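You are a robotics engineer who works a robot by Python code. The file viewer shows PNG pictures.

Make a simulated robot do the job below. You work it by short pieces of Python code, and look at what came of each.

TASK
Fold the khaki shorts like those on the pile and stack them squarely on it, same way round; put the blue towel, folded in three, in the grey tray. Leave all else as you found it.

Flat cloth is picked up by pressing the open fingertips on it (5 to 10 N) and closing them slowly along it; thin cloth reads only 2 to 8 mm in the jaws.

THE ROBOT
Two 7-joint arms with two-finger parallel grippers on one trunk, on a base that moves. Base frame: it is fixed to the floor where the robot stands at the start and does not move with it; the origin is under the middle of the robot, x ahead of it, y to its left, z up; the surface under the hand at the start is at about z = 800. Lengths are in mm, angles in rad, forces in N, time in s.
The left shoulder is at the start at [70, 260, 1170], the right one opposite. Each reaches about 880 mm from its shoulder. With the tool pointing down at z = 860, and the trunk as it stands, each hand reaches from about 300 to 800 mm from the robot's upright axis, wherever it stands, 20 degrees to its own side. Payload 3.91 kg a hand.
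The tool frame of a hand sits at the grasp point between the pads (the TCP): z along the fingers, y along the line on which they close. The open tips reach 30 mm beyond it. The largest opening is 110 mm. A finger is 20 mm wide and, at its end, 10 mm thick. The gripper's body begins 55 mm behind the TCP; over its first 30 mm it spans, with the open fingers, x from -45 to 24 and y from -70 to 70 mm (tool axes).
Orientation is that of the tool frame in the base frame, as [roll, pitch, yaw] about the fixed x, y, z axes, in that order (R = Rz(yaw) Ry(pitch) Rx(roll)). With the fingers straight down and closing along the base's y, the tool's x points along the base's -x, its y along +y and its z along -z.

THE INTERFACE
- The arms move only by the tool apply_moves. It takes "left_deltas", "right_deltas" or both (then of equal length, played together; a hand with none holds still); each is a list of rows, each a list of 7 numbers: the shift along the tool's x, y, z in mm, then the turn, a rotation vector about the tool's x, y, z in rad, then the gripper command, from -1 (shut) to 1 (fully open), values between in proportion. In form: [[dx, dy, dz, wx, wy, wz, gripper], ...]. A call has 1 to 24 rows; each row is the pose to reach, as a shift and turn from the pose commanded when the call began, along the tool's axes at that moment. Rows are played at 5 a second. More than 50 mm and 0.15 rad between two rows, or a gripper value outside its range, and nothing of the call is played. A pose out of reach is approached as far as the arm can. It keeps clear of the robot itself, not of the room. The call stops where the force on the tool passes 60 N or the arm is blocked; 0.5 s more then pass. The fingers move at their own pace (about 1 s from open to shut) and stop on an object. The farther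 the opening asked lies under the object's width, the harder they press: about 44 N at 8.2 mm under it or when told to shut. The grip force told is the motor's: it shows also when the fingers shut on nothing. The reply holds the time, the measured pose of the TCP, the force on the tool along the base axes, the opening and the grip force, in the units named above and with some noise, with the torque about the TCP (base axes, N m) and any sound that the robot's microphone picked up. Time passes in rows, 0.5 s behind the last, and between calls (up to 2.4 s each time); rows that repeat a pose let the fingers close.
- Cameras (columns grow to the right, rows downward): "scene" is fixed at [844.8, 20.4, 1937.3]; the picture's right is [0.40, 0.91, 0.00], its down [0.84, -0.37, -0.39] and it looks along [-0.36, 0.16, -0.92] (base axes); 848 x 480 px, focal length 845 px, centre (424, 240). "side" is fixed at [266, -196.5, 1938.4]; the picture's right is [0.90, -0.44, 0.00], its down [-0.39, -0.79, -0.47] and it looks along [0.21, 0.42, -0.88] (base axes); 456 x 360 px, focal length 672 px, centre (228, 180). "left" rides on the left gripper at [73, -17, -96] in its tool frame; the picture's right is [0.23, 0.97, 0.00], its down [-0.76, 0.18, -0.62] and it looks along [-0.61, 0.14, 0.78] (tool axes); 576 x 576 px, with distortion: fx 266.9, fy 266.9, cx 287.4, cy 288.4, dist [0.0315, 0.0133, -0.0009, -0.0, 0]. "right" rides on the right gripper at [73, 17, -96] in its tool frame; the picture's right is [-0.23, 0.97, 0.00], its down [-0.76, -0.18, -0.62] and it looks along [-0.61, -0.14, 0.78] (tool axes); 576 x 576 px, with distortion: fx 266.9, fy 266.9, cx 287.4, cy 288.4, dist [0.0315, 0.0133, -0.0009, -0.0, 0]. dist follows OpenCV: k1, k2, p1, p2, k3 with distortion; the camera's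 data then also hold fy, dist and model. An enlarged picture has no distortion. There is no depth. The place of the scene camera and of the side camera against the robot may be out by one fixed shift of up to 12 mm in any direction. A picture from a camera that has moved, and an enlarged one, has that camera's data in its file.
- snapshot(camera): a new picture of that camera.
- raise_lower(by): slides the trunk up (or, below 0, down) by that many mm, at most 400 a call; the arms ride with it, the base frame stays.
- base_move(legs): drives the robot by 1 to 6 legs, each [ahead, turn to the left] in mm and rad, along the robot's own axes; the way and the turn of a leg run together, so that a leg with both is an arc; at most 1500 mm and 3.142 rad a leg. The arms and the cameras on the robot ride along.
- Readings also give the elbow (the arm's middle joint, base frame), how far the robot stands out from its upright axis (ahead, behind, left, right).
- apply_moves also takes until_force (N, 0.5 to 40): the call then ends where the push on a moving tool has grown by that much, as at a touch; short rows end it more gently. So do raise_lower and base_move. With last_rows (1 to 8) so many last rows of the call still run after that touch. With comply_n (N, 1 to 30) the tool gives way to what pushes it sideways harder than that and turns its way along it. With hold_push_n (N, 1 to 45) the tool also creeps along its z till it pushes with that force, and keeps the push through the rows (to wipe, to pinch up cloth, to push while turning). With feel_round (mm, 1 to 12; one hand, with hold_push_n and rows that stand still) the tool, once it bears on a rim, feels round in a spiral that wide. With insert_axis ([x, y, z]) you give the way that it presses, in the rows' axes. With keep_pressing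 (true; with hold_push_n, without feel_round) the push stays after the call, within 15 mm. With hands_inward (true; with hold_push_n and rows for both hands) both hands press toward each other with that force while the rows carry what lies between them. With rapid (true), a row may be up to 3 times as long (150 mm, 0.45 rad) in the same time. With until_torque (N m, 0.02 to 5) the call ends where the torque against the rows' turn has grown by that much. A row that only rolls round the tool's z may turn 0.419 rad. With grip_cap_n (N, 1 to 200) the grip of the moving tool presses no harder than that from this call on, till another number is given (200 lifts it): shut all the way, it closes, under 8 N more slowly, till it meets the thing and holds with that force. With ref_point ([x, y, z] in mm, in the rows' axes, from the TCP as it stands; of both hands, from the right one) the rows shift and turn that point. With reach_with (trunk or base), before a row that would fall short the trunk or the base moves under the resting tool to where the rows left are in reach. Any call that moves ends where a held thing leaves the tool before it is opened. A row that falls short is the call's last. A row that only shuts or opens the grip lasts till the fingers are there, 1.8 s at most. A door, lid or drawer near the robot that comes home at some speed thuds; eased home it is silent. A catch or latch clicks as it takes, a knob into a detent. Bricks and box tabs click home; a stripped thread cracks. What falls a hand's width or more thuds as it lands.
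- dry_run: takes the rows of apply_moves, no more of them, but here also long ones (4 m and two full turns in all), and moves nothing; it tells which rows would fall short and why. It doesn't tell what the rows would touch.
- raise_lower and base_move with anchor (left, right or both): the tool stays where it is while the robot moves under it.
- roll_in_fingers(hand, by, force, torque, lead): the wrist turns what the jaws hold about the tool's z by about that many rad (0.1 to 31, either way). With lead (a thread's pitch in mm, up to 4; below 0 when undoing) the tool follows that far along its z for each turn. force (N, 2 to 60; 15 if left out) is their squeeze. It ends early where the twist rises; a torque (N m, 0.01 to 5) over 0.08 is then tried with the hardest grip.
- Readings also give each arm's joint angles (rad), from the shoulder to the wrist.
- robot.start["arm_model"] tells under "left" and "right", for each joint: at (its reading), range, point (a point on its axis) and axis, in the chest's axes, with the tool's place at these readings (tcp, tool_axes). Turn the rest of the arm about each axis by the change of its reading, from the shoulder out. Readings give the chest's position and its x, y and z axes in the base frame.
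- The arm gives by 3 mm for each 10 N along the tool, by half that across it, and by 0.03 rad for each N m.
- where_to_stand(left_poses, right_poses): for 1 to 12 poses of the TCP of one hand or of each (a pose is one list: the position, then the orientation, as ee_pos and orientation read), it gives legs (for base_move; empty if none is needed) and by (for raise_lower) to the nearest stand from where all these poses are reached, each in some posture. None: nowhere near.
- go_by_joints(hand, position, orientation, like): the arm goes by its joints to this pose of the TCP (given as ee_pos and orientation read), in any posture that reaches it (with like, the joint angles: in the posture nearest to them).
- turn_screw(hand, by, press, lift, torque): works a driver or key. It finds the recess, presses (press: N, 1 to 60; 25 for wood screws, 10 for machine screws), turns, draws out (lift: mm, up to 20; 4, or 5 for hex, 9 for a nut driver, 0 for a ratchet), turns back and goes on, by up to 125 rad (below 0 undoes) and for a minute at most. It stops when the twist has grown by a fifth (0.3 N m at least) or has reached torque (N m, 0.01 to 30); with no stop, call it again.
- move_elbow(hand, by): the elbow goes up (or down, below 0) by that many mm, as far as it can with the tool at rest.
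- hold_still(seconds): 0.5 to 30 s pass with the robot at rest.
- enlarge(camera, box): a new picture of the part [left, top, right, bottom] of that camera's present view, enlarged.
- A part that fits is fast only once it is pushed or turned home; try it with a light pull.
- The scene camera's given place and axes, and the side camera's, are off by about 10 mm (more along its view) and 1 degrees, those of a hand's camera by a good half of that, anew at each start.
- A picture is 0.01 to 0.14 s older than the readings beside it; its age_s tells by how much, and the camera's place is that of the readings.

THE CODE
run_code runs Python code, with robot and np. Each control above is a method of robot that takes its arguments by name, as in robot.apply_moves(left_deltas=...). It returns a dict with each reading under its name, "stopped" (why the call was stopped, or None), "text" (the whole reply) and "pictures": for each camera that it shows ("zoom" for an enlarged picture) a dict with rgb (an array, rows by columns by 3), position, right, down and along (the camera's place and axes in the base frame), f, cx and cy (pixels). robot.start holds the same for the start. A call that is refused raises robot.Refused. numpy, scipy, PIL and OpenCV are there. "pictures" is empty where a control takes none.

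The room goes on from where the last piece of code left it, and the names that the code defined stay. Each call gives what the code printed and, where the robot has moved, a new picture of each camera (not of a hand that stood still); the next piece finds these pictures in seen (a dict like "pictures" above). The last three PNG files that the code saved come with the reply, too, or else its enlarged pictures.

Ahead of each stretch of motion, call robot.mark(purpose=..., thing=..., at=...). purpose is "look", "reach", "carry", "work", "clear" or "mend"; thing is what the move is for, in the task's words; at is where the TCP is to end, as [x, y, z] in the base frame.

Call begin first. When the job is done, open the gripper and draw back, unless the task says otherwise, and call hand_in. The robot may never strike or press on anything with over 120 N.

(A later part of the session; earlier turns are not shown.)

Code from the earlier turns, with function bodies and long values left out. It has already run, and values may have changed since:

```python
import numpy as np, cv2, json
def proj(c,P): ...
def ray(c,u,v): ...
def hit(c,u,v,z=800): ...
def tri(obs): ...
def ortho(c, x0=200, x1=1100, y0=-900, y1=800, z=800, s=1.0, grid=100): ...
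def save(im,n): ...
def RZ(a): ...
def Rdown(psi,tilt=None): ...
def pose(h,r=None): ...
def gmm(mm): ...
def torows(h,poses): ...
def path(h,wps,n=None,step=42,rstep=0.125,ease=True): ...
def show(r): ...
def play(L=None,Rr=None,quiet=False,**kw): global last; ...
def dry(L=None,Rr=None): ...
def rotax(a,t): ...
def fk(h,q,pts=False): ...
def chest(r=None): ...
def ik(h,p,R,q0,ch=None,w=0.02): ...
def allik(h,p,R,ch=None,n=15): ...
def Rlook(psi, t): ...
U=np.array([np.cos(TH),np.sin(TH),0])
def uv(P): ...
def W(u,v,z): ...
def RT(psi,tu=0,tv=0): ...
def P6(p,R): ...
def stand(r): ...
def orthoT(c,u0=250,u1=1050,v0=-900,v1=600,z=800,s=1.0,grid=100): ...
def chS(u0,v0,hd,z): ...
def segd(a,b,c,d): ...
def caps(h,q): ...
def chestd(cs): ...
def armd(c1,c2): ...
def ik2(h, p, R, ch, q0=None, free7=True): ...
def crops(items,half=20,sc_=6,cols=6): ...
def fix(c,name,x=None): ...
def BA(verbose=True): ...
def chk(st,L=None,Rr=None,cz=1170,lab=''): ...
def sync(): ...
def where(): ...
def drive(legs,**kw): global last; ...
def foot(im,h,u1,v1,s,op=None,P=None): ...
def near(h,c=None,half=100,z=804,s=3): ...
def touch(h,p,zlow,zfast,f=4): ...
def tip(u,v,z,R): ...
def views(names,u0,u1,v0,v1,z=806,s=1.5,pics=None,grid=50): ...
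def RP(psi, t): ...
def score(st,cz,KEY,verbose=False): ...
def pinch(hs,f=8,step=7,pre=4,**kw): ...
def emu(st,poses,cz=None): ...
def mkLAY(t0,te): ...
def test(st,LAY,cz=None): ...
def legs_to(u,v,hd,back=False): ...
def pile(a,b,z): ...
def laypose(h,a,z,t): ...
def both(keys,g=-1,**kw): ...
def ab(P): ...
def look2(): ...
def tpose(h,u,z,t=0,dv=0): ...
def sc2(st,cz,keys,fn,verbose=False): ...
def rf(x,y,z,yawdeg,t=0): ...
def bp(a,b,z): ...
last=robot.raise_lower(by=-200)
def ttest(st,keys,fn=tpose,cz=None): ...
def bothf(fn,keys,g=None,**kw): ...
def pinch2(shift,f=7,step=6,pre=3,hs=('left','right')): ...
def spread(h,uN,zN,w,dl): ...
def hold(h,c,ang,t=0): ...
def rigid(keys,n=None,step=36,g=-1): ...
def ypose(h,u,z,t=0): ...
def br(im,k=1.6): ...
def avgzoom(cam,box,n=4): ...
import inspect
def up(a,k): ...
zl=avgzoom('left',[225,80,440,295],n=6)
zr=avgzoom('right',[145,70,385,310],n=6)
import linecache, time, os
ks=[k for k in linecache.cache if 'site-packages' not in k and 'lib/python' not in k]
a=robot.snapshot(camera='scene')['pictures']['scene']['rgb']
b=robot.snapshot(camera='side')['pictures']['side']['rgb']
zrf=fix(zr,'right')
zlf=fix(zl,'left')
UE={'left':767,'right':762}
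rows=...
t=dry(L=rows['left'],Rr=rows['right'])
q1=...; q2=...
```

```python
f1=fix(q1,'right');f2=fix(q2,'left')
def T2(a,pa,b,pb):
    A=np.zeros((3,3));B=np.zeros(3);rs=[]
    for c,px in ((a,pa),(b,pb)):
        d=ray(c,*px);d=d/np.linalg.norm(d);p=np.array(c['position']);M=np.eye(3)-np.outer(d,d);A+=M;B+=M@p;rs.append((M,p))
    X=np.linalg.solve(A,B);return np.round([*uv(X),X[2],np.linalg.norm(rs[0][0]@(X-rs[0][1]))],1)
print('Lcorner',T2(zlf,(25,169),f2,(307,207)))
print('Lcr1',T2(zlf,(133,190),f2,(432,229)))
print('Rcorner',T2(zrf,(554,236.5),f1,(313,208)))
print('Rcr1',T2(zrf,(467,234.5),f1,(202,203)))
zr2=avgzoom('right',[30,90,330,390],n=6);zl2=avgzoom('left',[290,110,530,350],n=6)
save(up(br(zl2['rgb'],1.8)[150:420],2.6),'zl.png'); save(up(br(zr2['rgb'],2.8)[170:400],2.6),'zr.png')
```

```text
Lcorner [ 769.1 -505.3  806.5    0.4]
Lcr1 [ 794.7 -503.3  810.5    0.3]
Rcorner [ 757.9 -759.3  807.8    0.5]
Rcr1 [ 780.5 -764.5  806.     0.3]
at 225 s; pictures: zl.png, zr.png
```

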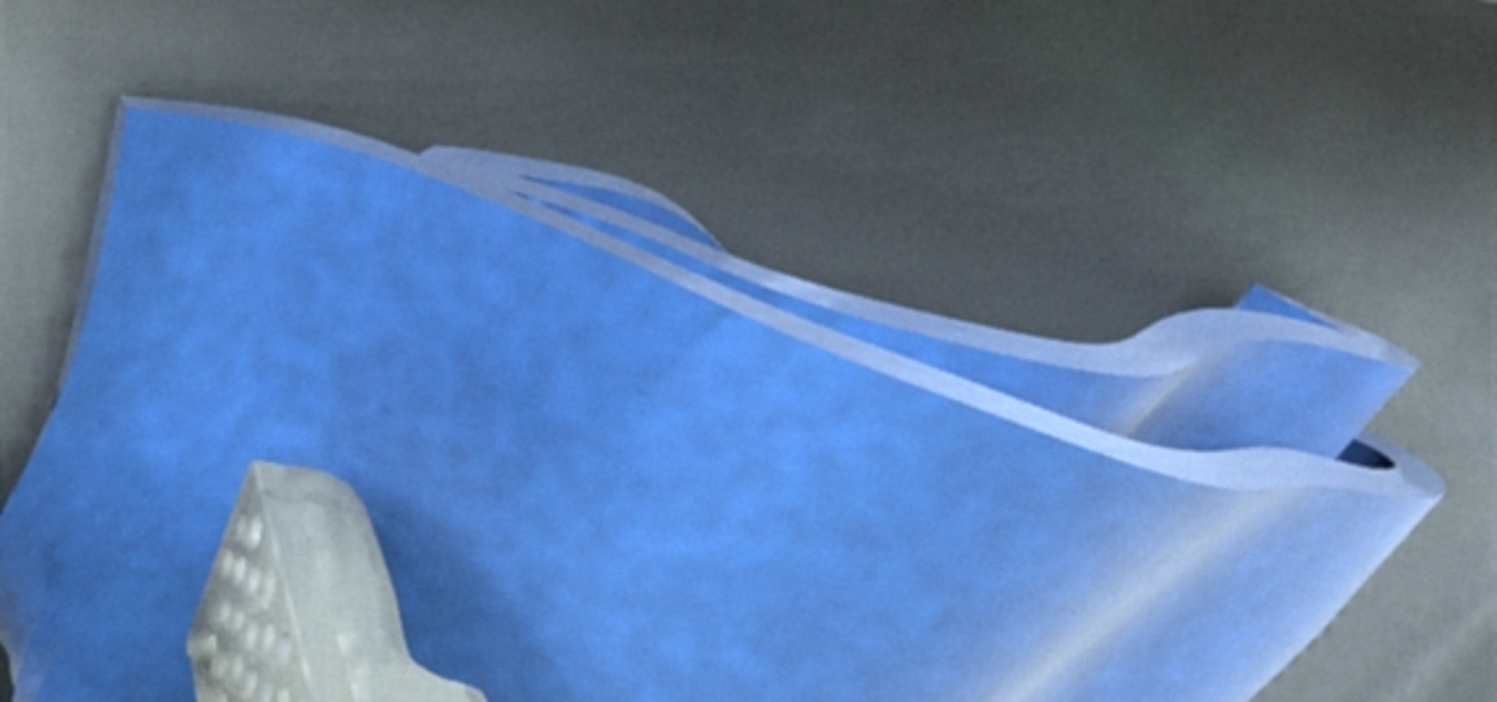

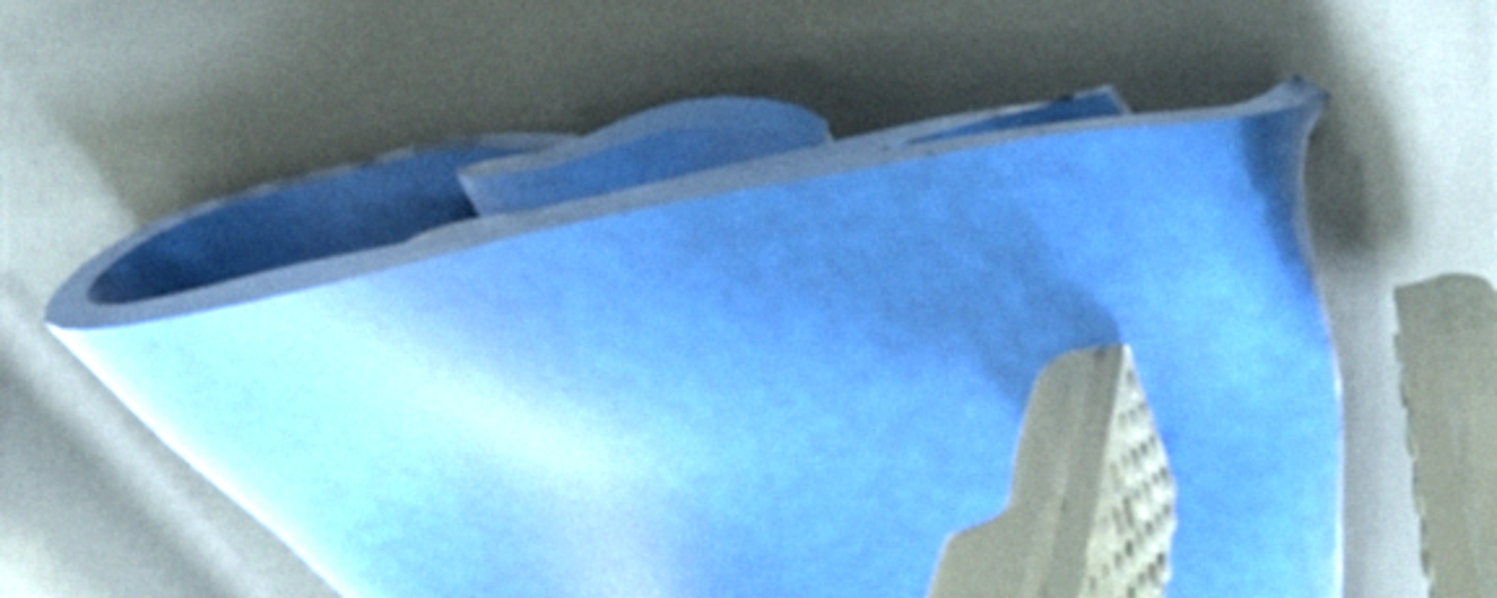

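```python
UC={'left':774,'right':768.5}
a=path('left',[(*tpose('left',UC['left'],809.5,0.1),None)],n=3);b=path('right',[(*tpose('right',UC['right'],809.5,0.1),None)],n=3)
r=play(L=a,Rr=b)
r=pinch2(U*0.7,f=7,step=4.5)
print(uv(pose('left')[0]),uv(pose('right')[0]))
q1=avgzoom('right',[210,160,370,320],n=3);q2=avgzoom('left',[220,160,380,320],n=3)
save(br(np.hstack([q2['rgb'],q1['rgb']]),1.9),'b.png')
```

```text
t 225.9 stopped: None
left: p=[ 867.5 -356.   837.9] o=[ 3.05 -0.    1.79] F=[-0.7, -0.1, 6.0] open=27.0 gf=0.1
right: p=[ 906.1 -552.3  840.2] o=[-3.04  0.   -1.36] F=[-0.1, -1.4, 8.9] open=27.0 gf=0.6
t 227.9 stopped: None
left: p=[ 874.8 -354.8  837.4] o=[ 3.05 -0.    1.79] F=[-1.7, -0.2, 7.7] open=2.8 gf=43.8
right: p=[ 912.5 -550.1  841.5] o=[-3.04  0.   -1.35] F=[-1.1, -0.6, 6.7] open=5.0 gf=11.7
[ 777.27 -535.73] [ 771.81 -734.56]
at 228 s; pictures: scene, right, left, side, b.png
```

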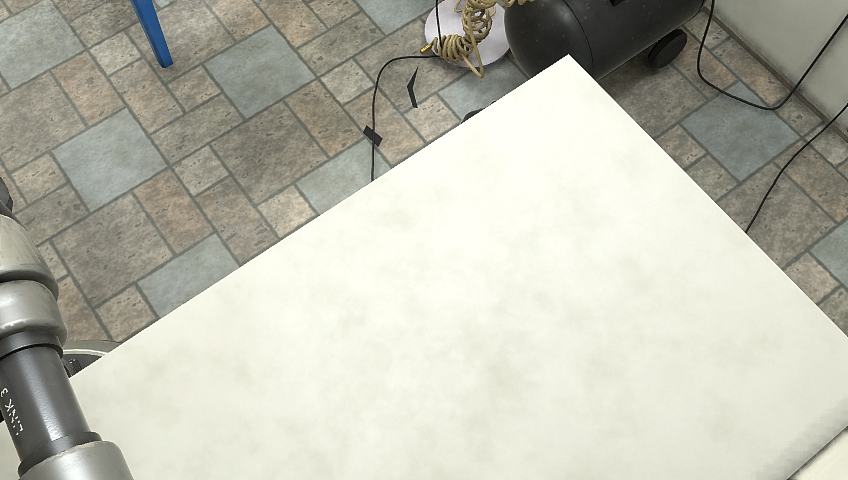

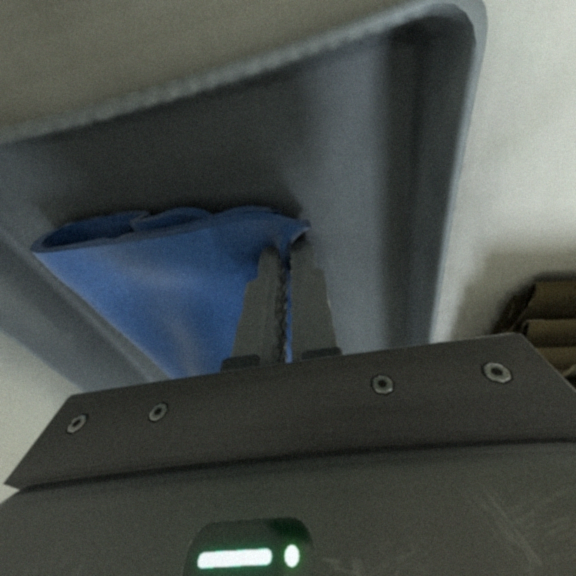

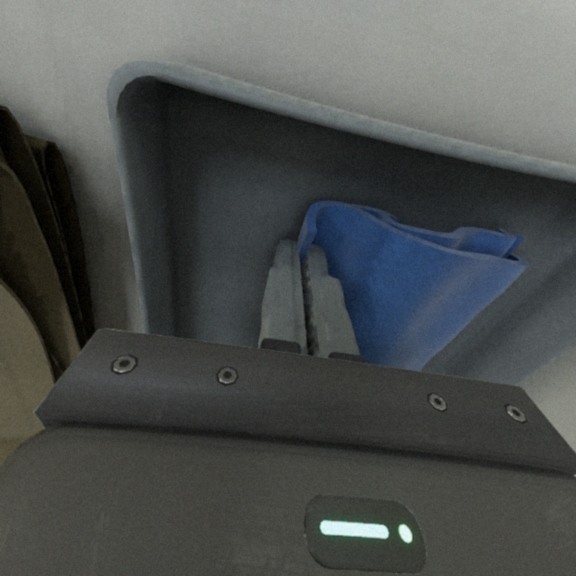

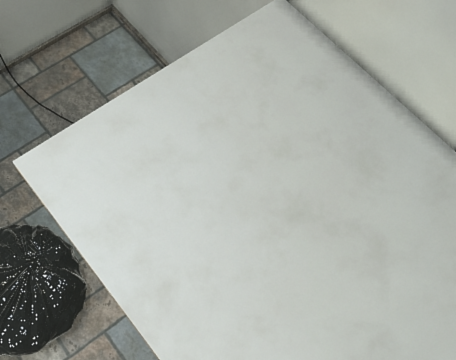

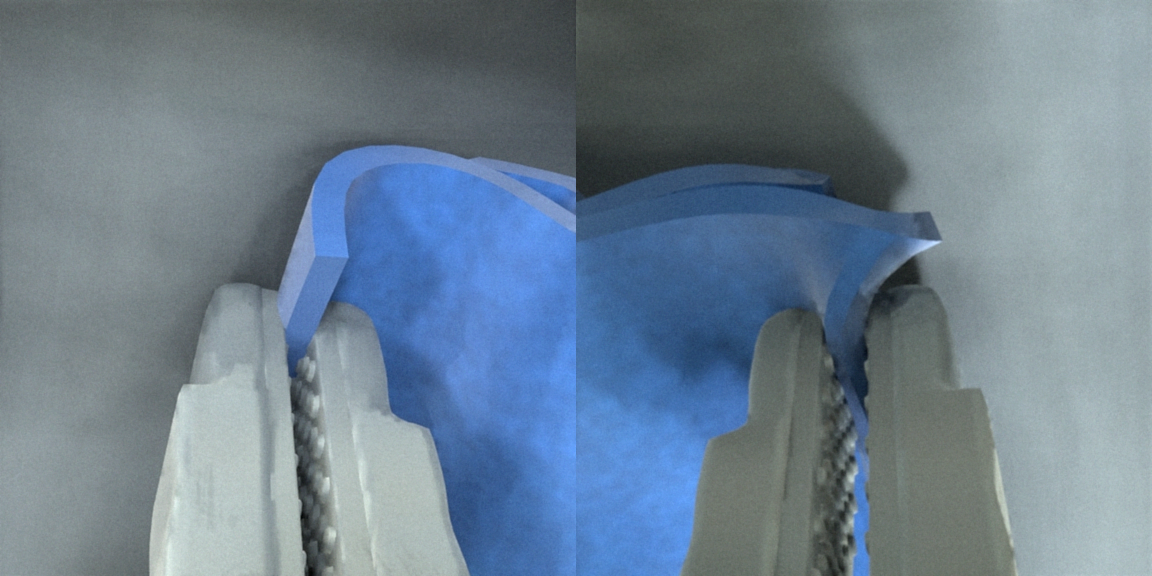

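```python
TV={'left':-535,'right':-735.5}
robot.mark(purpose='mend',thing='blue towel',at=W(880,-735,1310).tolist())
a,b=bothf(tpose,[(780,832,0.1),(800,880,0.15),(835,925,0.2)],g=-1,step=22)
t=dry(L=a,Rr=b);print(len(a),t)
if 'short' not in t:
    r=play(L=a,Rr=b)
    q1=avgzoom('right',[110,70,410,370],n=3);q2=avgzoom('left',[170,70,470,370],n=3)
    save(br(np.hstack([q2['rgb'],q1['rgb']]),1.9),'b.png')
    save(br(views(['left','right'],700,950,-830,-450,z=812,s=1.8),1.7),'a.png')
```

```text
7 every row is in reach
t 229.7 stopped: None
left: p=[ 925.7 -341.7  950.7] o=[2.95 0.   1.79] F=[0.2, -0.2, 0.1] open=2.8 gf=43.9
right: p=[ 970.4 -538.3  950.7] o=[-2.95 -0.01 -1.35] F=[-0.1, 0.0, 0.0] open=4.8 gf=11.5
at 230 s; pictures: scene, right, left, side, b.png, a.png
```

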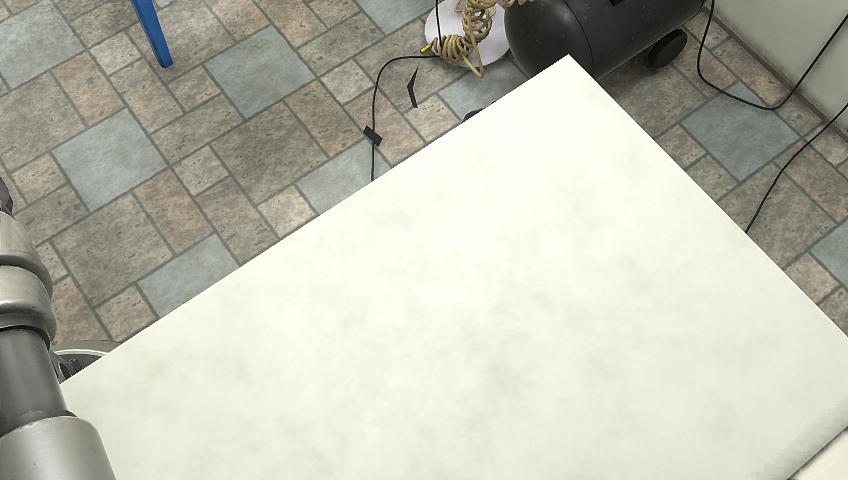

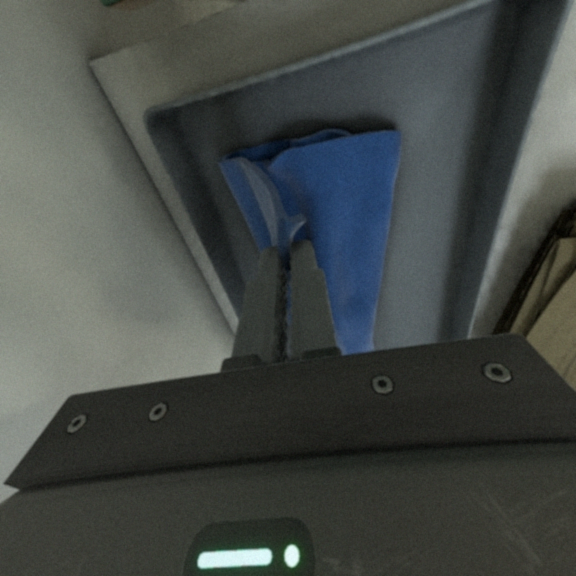

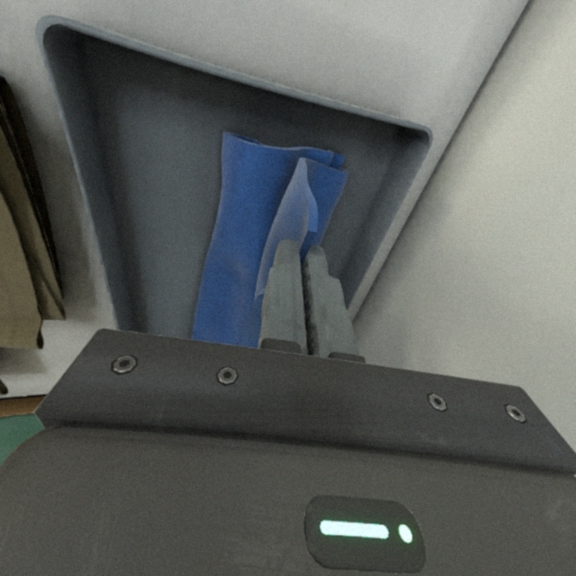

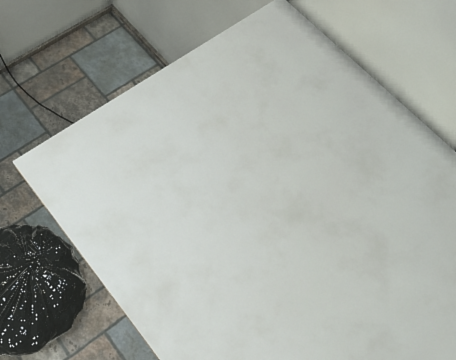

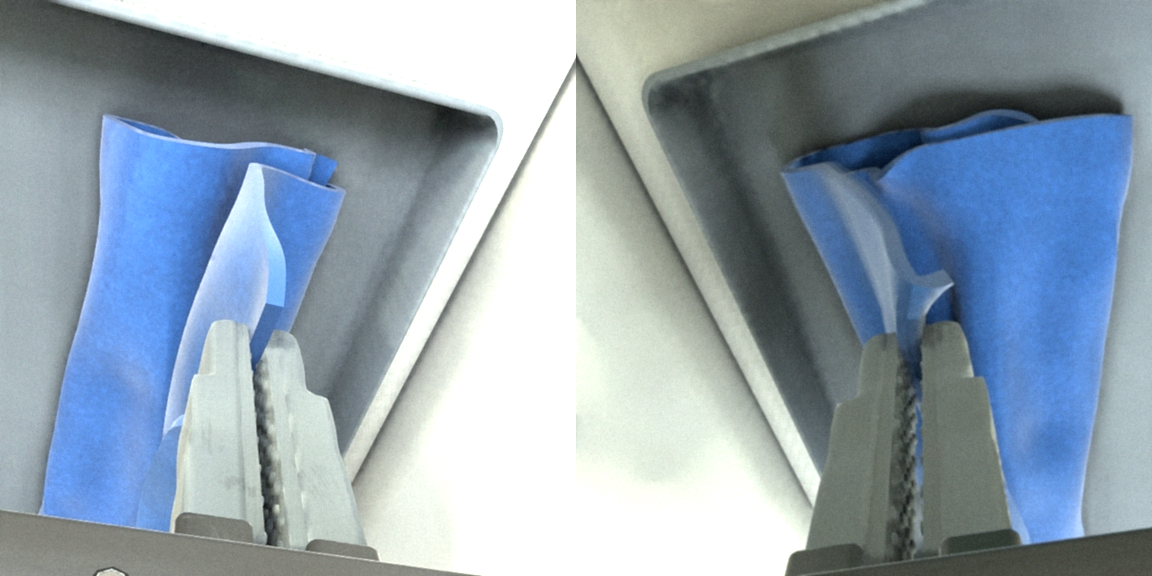

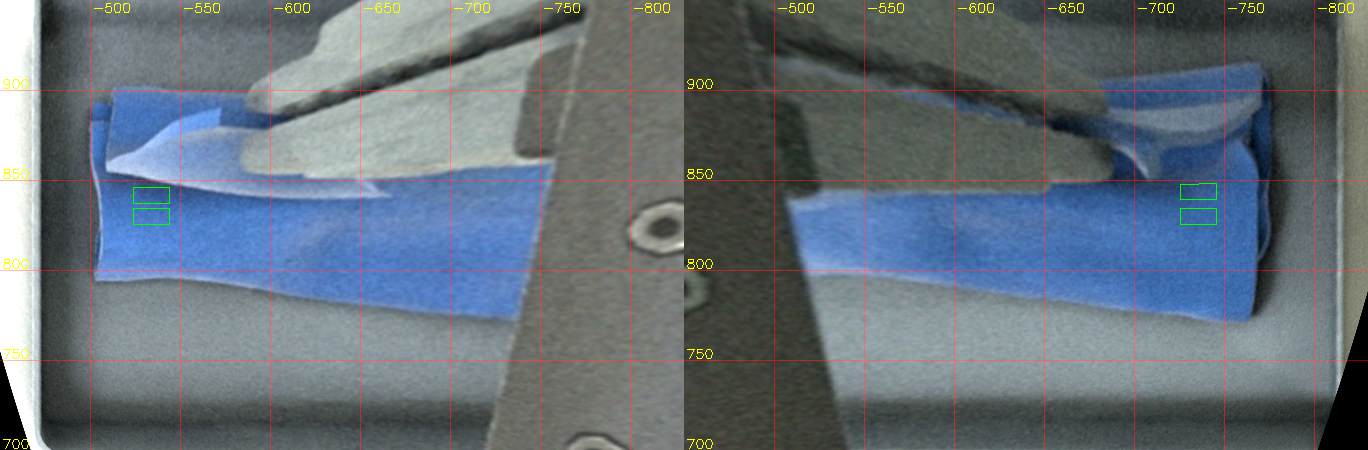

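```python
TV={'left':-537,'right':-738}
def camat(h,p,R):
    c=dict(seen[h]);p0,R0=pose(h);M=R@R0.T
    c=fix(c,h);d=dict(c)
    d['position']=p+M@(np.array(c['position'])-p0)
    for k in('right','down','along'): d[k]=M@np.array(c[k])
    return d
for key in [(900,1300,0.55),(900,1300,0.5),(743,1125,0.2),(905,965,0.25)]:
    print(key,ttest(where(),[(860,1050,0.3),key],tpose))
    for h,v in(('left',-502),('right',-778)):
        d=camat(h,*tpose(h,*key))
        print('  ',h,[np.round(proj(d,W(u,v,806))) for u in(740,820,910)])
def ell(h,keys):
    return
print(last['left_elbow'] if 'left_elbow' in last else [k for k in last])
```

```text
(900, 1300, 0.55) OK
   left [array([-46.,  -2.]), array([56., 32.]), array([137.,  56.])]
   right [array([642., -17.]), array([532.,  23.]), array([447.,  51.])]
(900, 1300, 0.5) OK
   left [array([-9., 10.]), array([81., 40.]), array([155.,  62.])]
   right [array([602.,  -2.]), array([506.,  32.]), array([428.,  57.])]
(743, 1125, 0.2) OK
   left [array([249., 100.]), array([305., 114.]), array([361., 128.])]
   right [array([333.,  96.]), array([276., 112.]), array([220., 127.])]
(905, 965, 0.25) OK
   left [array([ 9., 57.]), array([152.,  97.]), array([265., 124.])]
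   right [array([593.,  40.]), array([437.,  88.]), array([319., 119.])]
[707.0, -199.0, 1282.0]
at 230 s; pictures: scene, side
```

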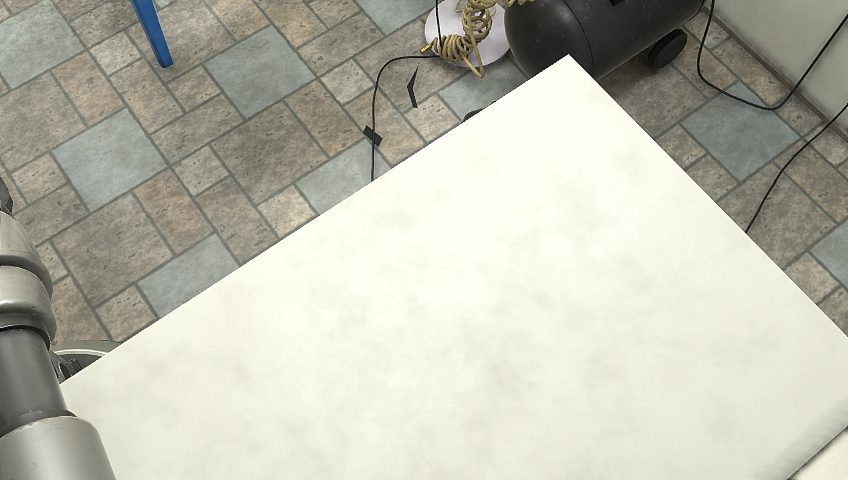

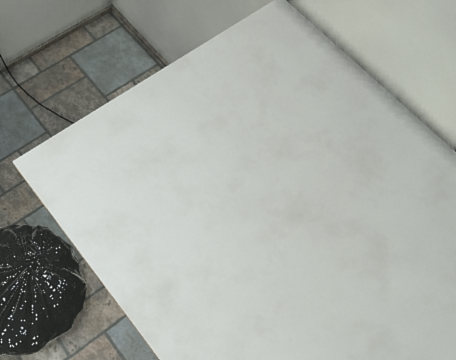

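```python
robot.mark(purpose='mend',thing='blue towel',at=W(880,-738,1320).tolist())
a,b=bothf(tpose,[(865,1010,0.28),(878,1150,0.4),(896,1296,0.55)],g=-1,step=30)
t=dry(L=a,Rr=b);print(len(a),t)
if 'short' not in t:
    r=play(L=a,Rr=b)
    q1=avgzoom('right',[250,0,576,326],n=3);q2=avgzoom('left',[10,0,336,326],n=3)
    save(br(np.hstack([q2['rgb'],q1['rgb']]),1.7),'b.png')
```

```text
15 every row is in reach
t 234.2 stopped: None
left: p=[ 976.3 -332.  1317.7] o=[2.59 0.   1.78] F=[0.3, -0.3, -0.5] open=2.6 gf=44.1
right: p=[1022.2 -529.1 1317.3] o=[-2.6   0.   -1.35] F=[0.3, 0.1, -0.2] open=4.8 gf=11.1
at 235 s; pictures: scene, right, left, side, b.png
```

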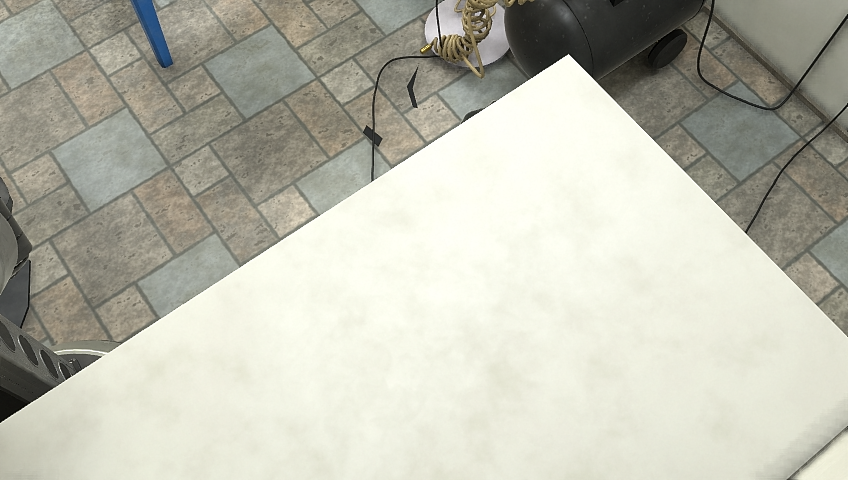

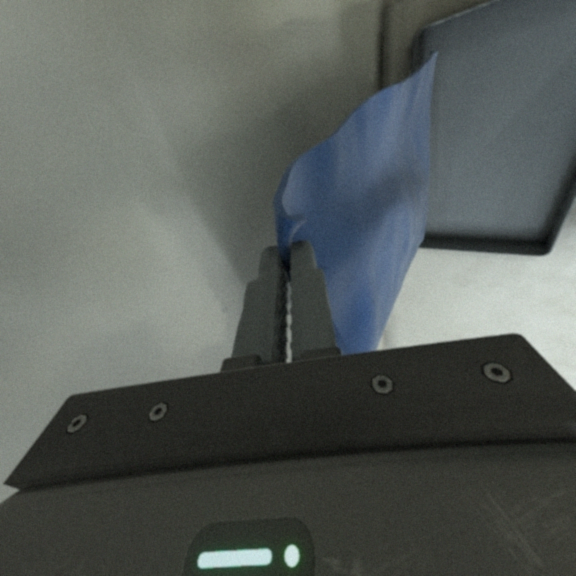

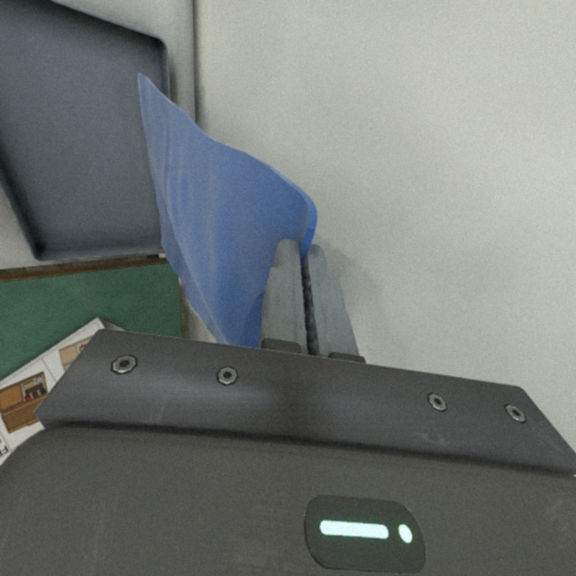

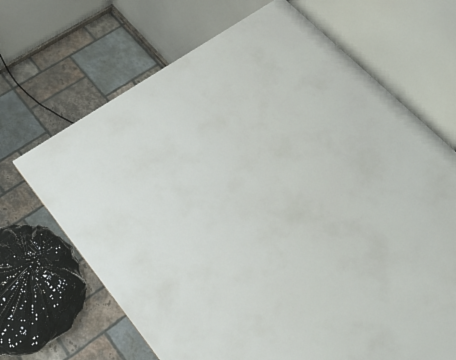

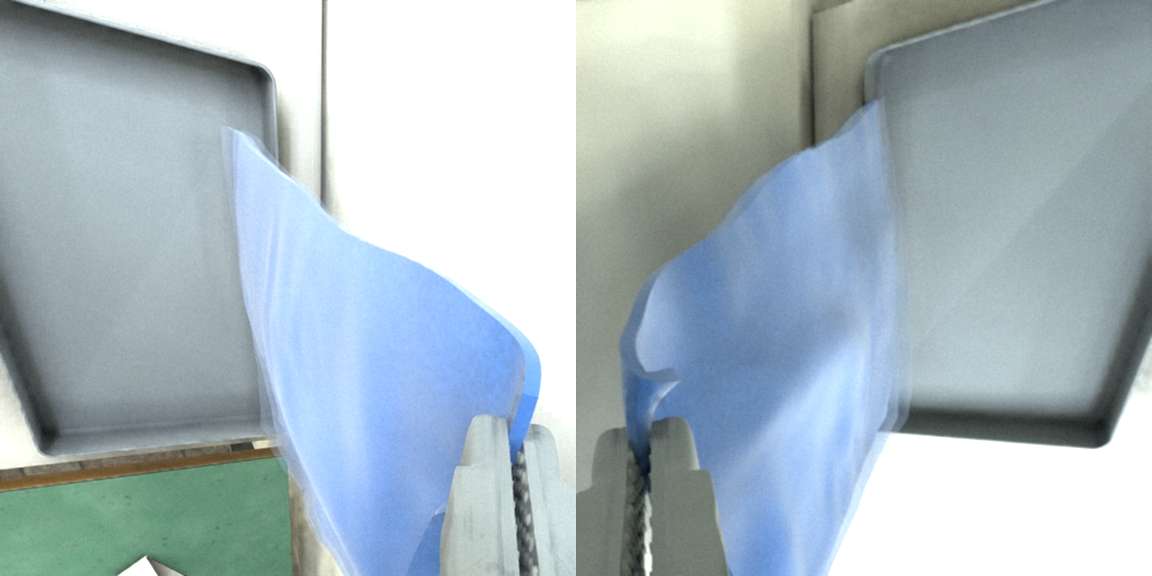

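```python
ims=[];ZZ={}
for i in range(2):
    row=[]
    for h,box in(('left',[80,20,240,180]),('right',[340,10,500,170])):
        r_=robot.enlarge(camera=h,box=box);z=r_['pictures']['zoom'];ZZ[h]=fix(z,h);im=br(z['rgb'],1.5).copy()
        for u in(880,900,920,940):
            pts=np.array([proj(ZZ[h],W(u,v,815)) for v in(-480,-800)]).astype(int);cv2.line(im,tuple(map(int,pts[0])),tuple(map(int,pts[1])),(255,0,0),1)
            cv2.putText(im,str(u),tuple(map(int,pts[0] if h=='left' else pts[1])),0,0.4,(255,255,0))
        for v in(-500,-520,-760,-780):
            pts=np.array([proj(ZZ[h],W(u,v,815)) for u in(860,950)]).astype(int);cv2.line(im,tuple(map(int,pts[0])),tuple(map(int,pts[1])),(0,255,0),1)
            cv2.putText(im,str(v),tuple(map(int,pts[0])),0,0.4,(255,255,0))
        row.append(im)
    ims.append(np.hstack(row))
save(np.vstack(ims),'a.png')
```

```text
at 237 s; pictures: a.png
```

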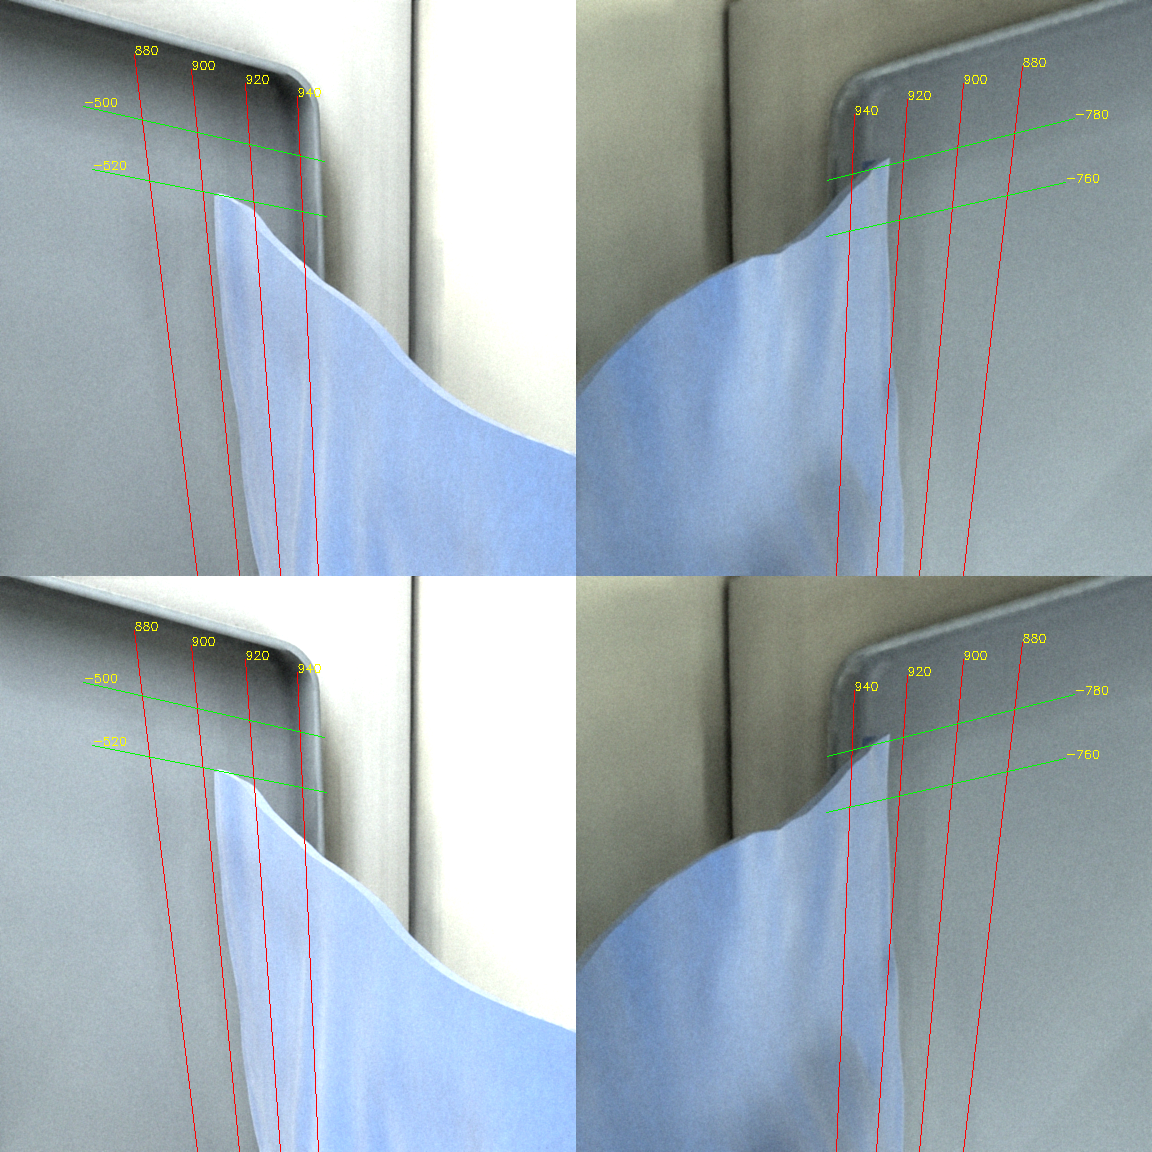

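```python
row=[];Z2={}
for h,box in(('left',[60,30,340,310]),('right',[240,20,520,300])):
    z=robot.enlarge(camera=h,box=box)['pictures']['zoom'];Z2[h]=fix(z,h);row.append(br(z['rgb'],1.5))
save(up(np.hstack(row),1.4),'a.png')
row=[];Z3={}
for h,box in(('left',[110,45,190,125]),('right',[390,25,470,105])):
    z=robot.enlarge(camera=h,box=box)['pictures']['zoom'];Z3[h]=fix(z,h);row.append(br(z['rgb'],1.5))
save(np.hstack(row),'b.png')
for h,px in(('left',(138,73)),('right',(437,53))):
    print(h,np.round(uv(hit(fix(seen[h],h),*px,820))),np.round(uv(Z2[h]['position'])),Z2[h]['position'][2])
```

```text
left [ 903. -519.] [ 811. -460.] 1387.5846918596085
right [ 913. -780.] [ 821. -813.] 1389.5730324643268
at 237 s; pictures: a.png, b.png
```

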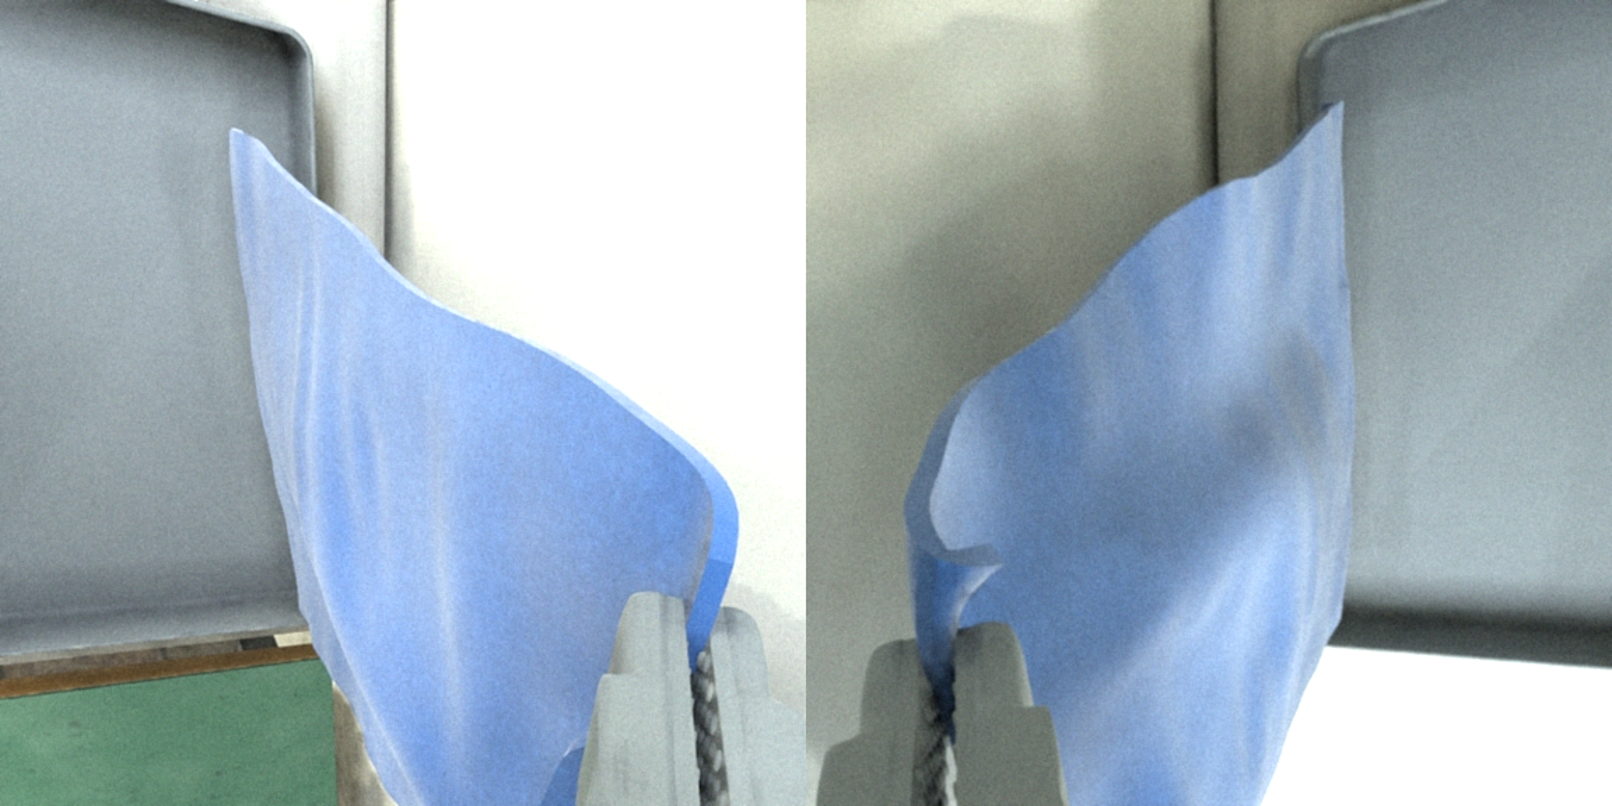

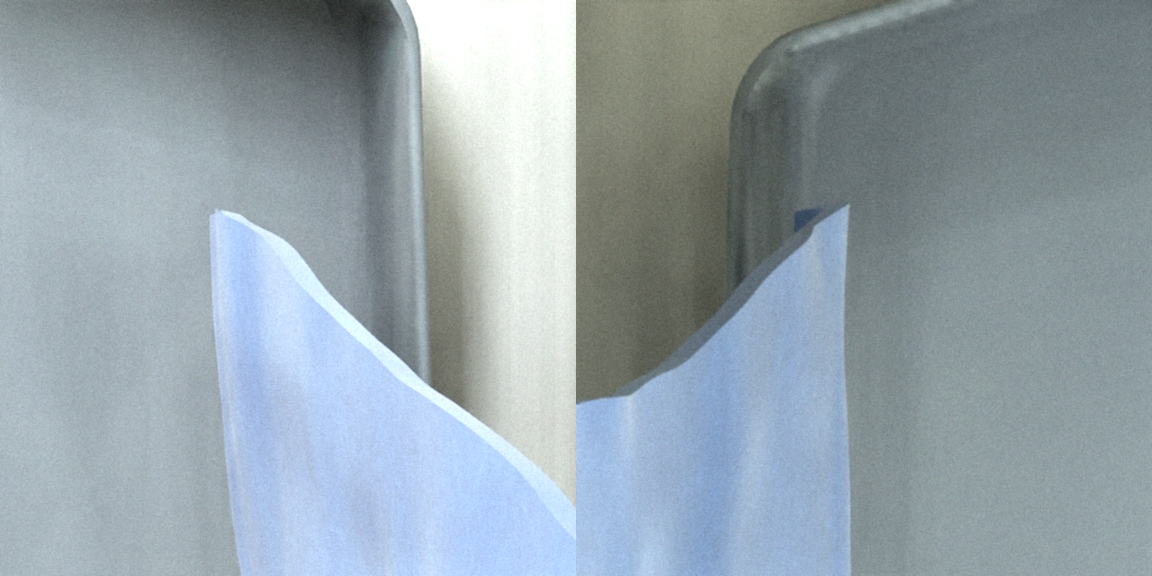

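```python
print('left corner',T2(Z2['left'],(165,93),Z2['right'],(382.6,439)))
print('right corner',T2(Z2['left'],(214,434),Z2['right'],(383,73)))
for h in('left','right'):
    p,R=pose(h);tp=p+R[:,2]*30;print(h,np.round(uv(tp),1),round(tp[2],1))
# simple 2D chain model (heavy elastica with floor friction)
def sim(keys,Lg=470,ds=15,Lb=11,mu=0.7,speed=130,s1=158,s2=322,z0=806,dt=0.002,its=12,tilt=None):
    N=int(round(Lg/ds));ds=Lg/N
    X=np.c_[np.full(N+1,keys[0][0]),keys[0][1]-Lg+ds*np.arange(N+1)].astype(float);Vv=np.zeros_like(X);g=9810
    K=np.array(keys,float);d=np.r_[0,np.cumsum(np.linalg.norm(np.diff(K,axis=0),axis=1))];T=d[-1]/speed
    s=ds*np.arange(N+1);fl=z0+4*(s>s1)+4*(s>s2);kb=g*Lb**3/ds**4
    out=[];h=dt/its
    for n in range(int((T+0.5)/h)):
        x=min(n*h*speed,d[-1]);hp=np.array([np.interp(x,d,K[:,0]),np.interp(x,d,K[:,1])])
        C=X[:-2]-2*X[1:-1]+X[2:];A=np.zeros_like(X);A[:-2]-=kb*C;A[1:-1]+=2*kb*C;A[2:]-=kb*C;A[:,1]-=g
        Vv=(Vv+A*h)*(1-2.5*h);P=X+Vv*h;P[-1]=hp
        for o in(0,1):
            e=P[o+1::2]-P[o:-1:2];l=np.hypot(e[:,0],e[:,1])[:,None];c=e*(1-ds/l)*0.5;P[o:-1:2]+=c;P[o+1::2]-=c;P[-1]=hp
        pen=np.maximum(fl-P[:,1],0);P[:,1]+=pen;dx=P[:,0]-X[:,0];P[:,0]-=np.clip(dx,-mu*pen,mu*pen)
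        Vv=(P-X)/h;X=P
    return X,s
t0=time.time()
keys=[(912,1290),(885,1262),(743,1122),(905,958),(765,826)]
for ds in(10,20):
    X,s=sim(keys,ds=ds,its=8)
    i1=np.argmin(X[s<240,0]);i2=np.argmax(np.where(s>240,X[:,0],0))
    print(ds,'E2',X[0].round(),'cr1',s[i1].round(),X[i1].round(),'cr2',s[i2].round(),X[i2].round(),time.time()-t0)
```

```text
left corner [ 895.7 -513.6  880.9    1.4]
right corner [ 914.3 -785.3  874.2    1.2]
left [ 897.  -535.6] 1292.1
right [ 898.9 -737.8] 1291.6
10 E2 [910. 806.] cr1 200.0 [751. 810.] cr2 340.0 [891. 814.] 0.8484628200531006
20 E2 [912. 806.] cr1 176.0 [736. 810.] cr2 352.0 [880. 814.] 1.6721415519714355
at 237 s; pictures: none, as the robot has not moved
```

```python
def draw(res,name):
    S=2.4;W_=int(280*S);ims=[]
    for X,s,lab in res:
        im=np.full((int(90*S),W_,3),255,np.uint8)
        f=lambda u,z:(int((u-690)*S),int((880-z)*S))
        for u in range(700,960,20): cv2.line(im,f(u,800),f(u,880),(225,225,225),1);cv2.putText(im,str(u),f(u-5,793),0,0.33,(0,0,0))
        for i in range(len(X)-1): cv2.line(im,f(*X[i]),f(*X[i+1]),(255*int(s[i]<160),160*int(160<=s[i]<320),255*int(s[i]>=320)),2)
        cv2.putText(im,lab,(5,12),0,0.42,(0,0,0));ims.append(im)
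    if len(ims)%2: ims.append(ims[0]*0+255)
    save(np.vstack([np.hstack(ims[i:i+2]) for i in range(0,len(ims),2)]),name)
res=[]
KS={'a':[(912,1290),(900,1272),(880,1262),(743,1122),(905,958),(765,826)],
    'b':[(912,1290),(900,1272),(870,1256),(738,1126),(770,1112),(912,966),(880,952),(790,862),(762,826)]}
for nm,keys in KS.items():
    for ds,sp in((10,60),(10,110),(20,60),(30,60)):
        X,s=sim(keys,ds=ds,its=6,speed=sp,Lg=468)
        res.append((X,s,f'{nm} ds{ds} v{sp}'))
draw(res,'a.png')
```

```text
at 237 s; pictures: a.png
```

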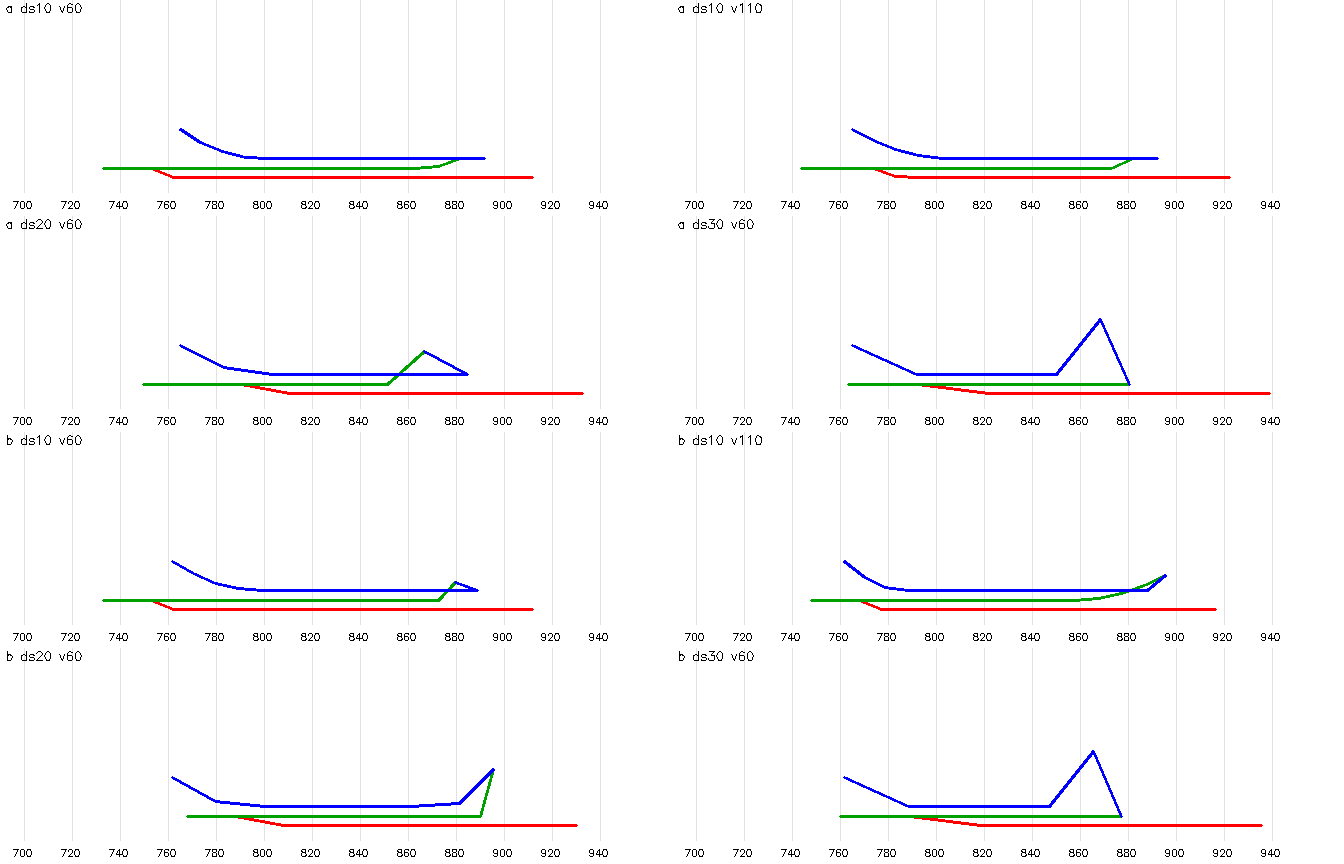

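```python
TV={'left':-538,'right':-743}
def zp(h,u,z,t): return tpose(h,u,z+(3 if h=='left' else -3),t)
print(ttest(where(),[(720,1118,0.25),(800,1112,0.3),(900,1000,0.4),(935,962,0.45),(860,950,0.35),(760,828,0.2)],zp))
robot.mark(purpose='mend',thing='blue towel',at=W(750,-743,850).tolist())
a,b=bothf(zp,[(889,1277,0.53),(862,1250,0.48),(790,1183,0.36),(720,1119,0.25)],g=-1,step=16)
t=dry(L=a,Rr=b);print(len(a),t)
def look(bl,brr,k=1.7,z=808):
    global q1,q2
    q2=robot.enlarge(camera='left',box=bl)['pictures']['zoom'];q1=robot.enlarge(camera='right',box=brr)['pictures']['zoom']
    save(br(np.hstack([q2['rgb'],q1['rgb']]),k),'b.png')
    save(br(np.hstack([orthoT(fix(q,h),700,950,-830,-450,z=z,s=1.8,grid=50) for q,h in((q2,'left'),(q1,'right'))]),k),'a.png')
if 'short' not in t:
    r=play(L=a,Rr=b)
    look([180,50,460,330],[120,50,400,330])
```

```text
OK
18 every row is in reach
t 240.9 stopped: None
left: p=[ 812.8 -369.3 1148.3] o=[2.9  0.   1.79] F=[0.3, -0.5, -0.3] open=2.6 gf=44.0
right: p=[ 859.  -570.1 1142.2] o=[-2.9  -0.   -1.35] F=[0.4, 0.2, 0.2] open=4.8 gf=11.1
at 241 s; pictures: scene, right, left, side, b.png, a.png
```

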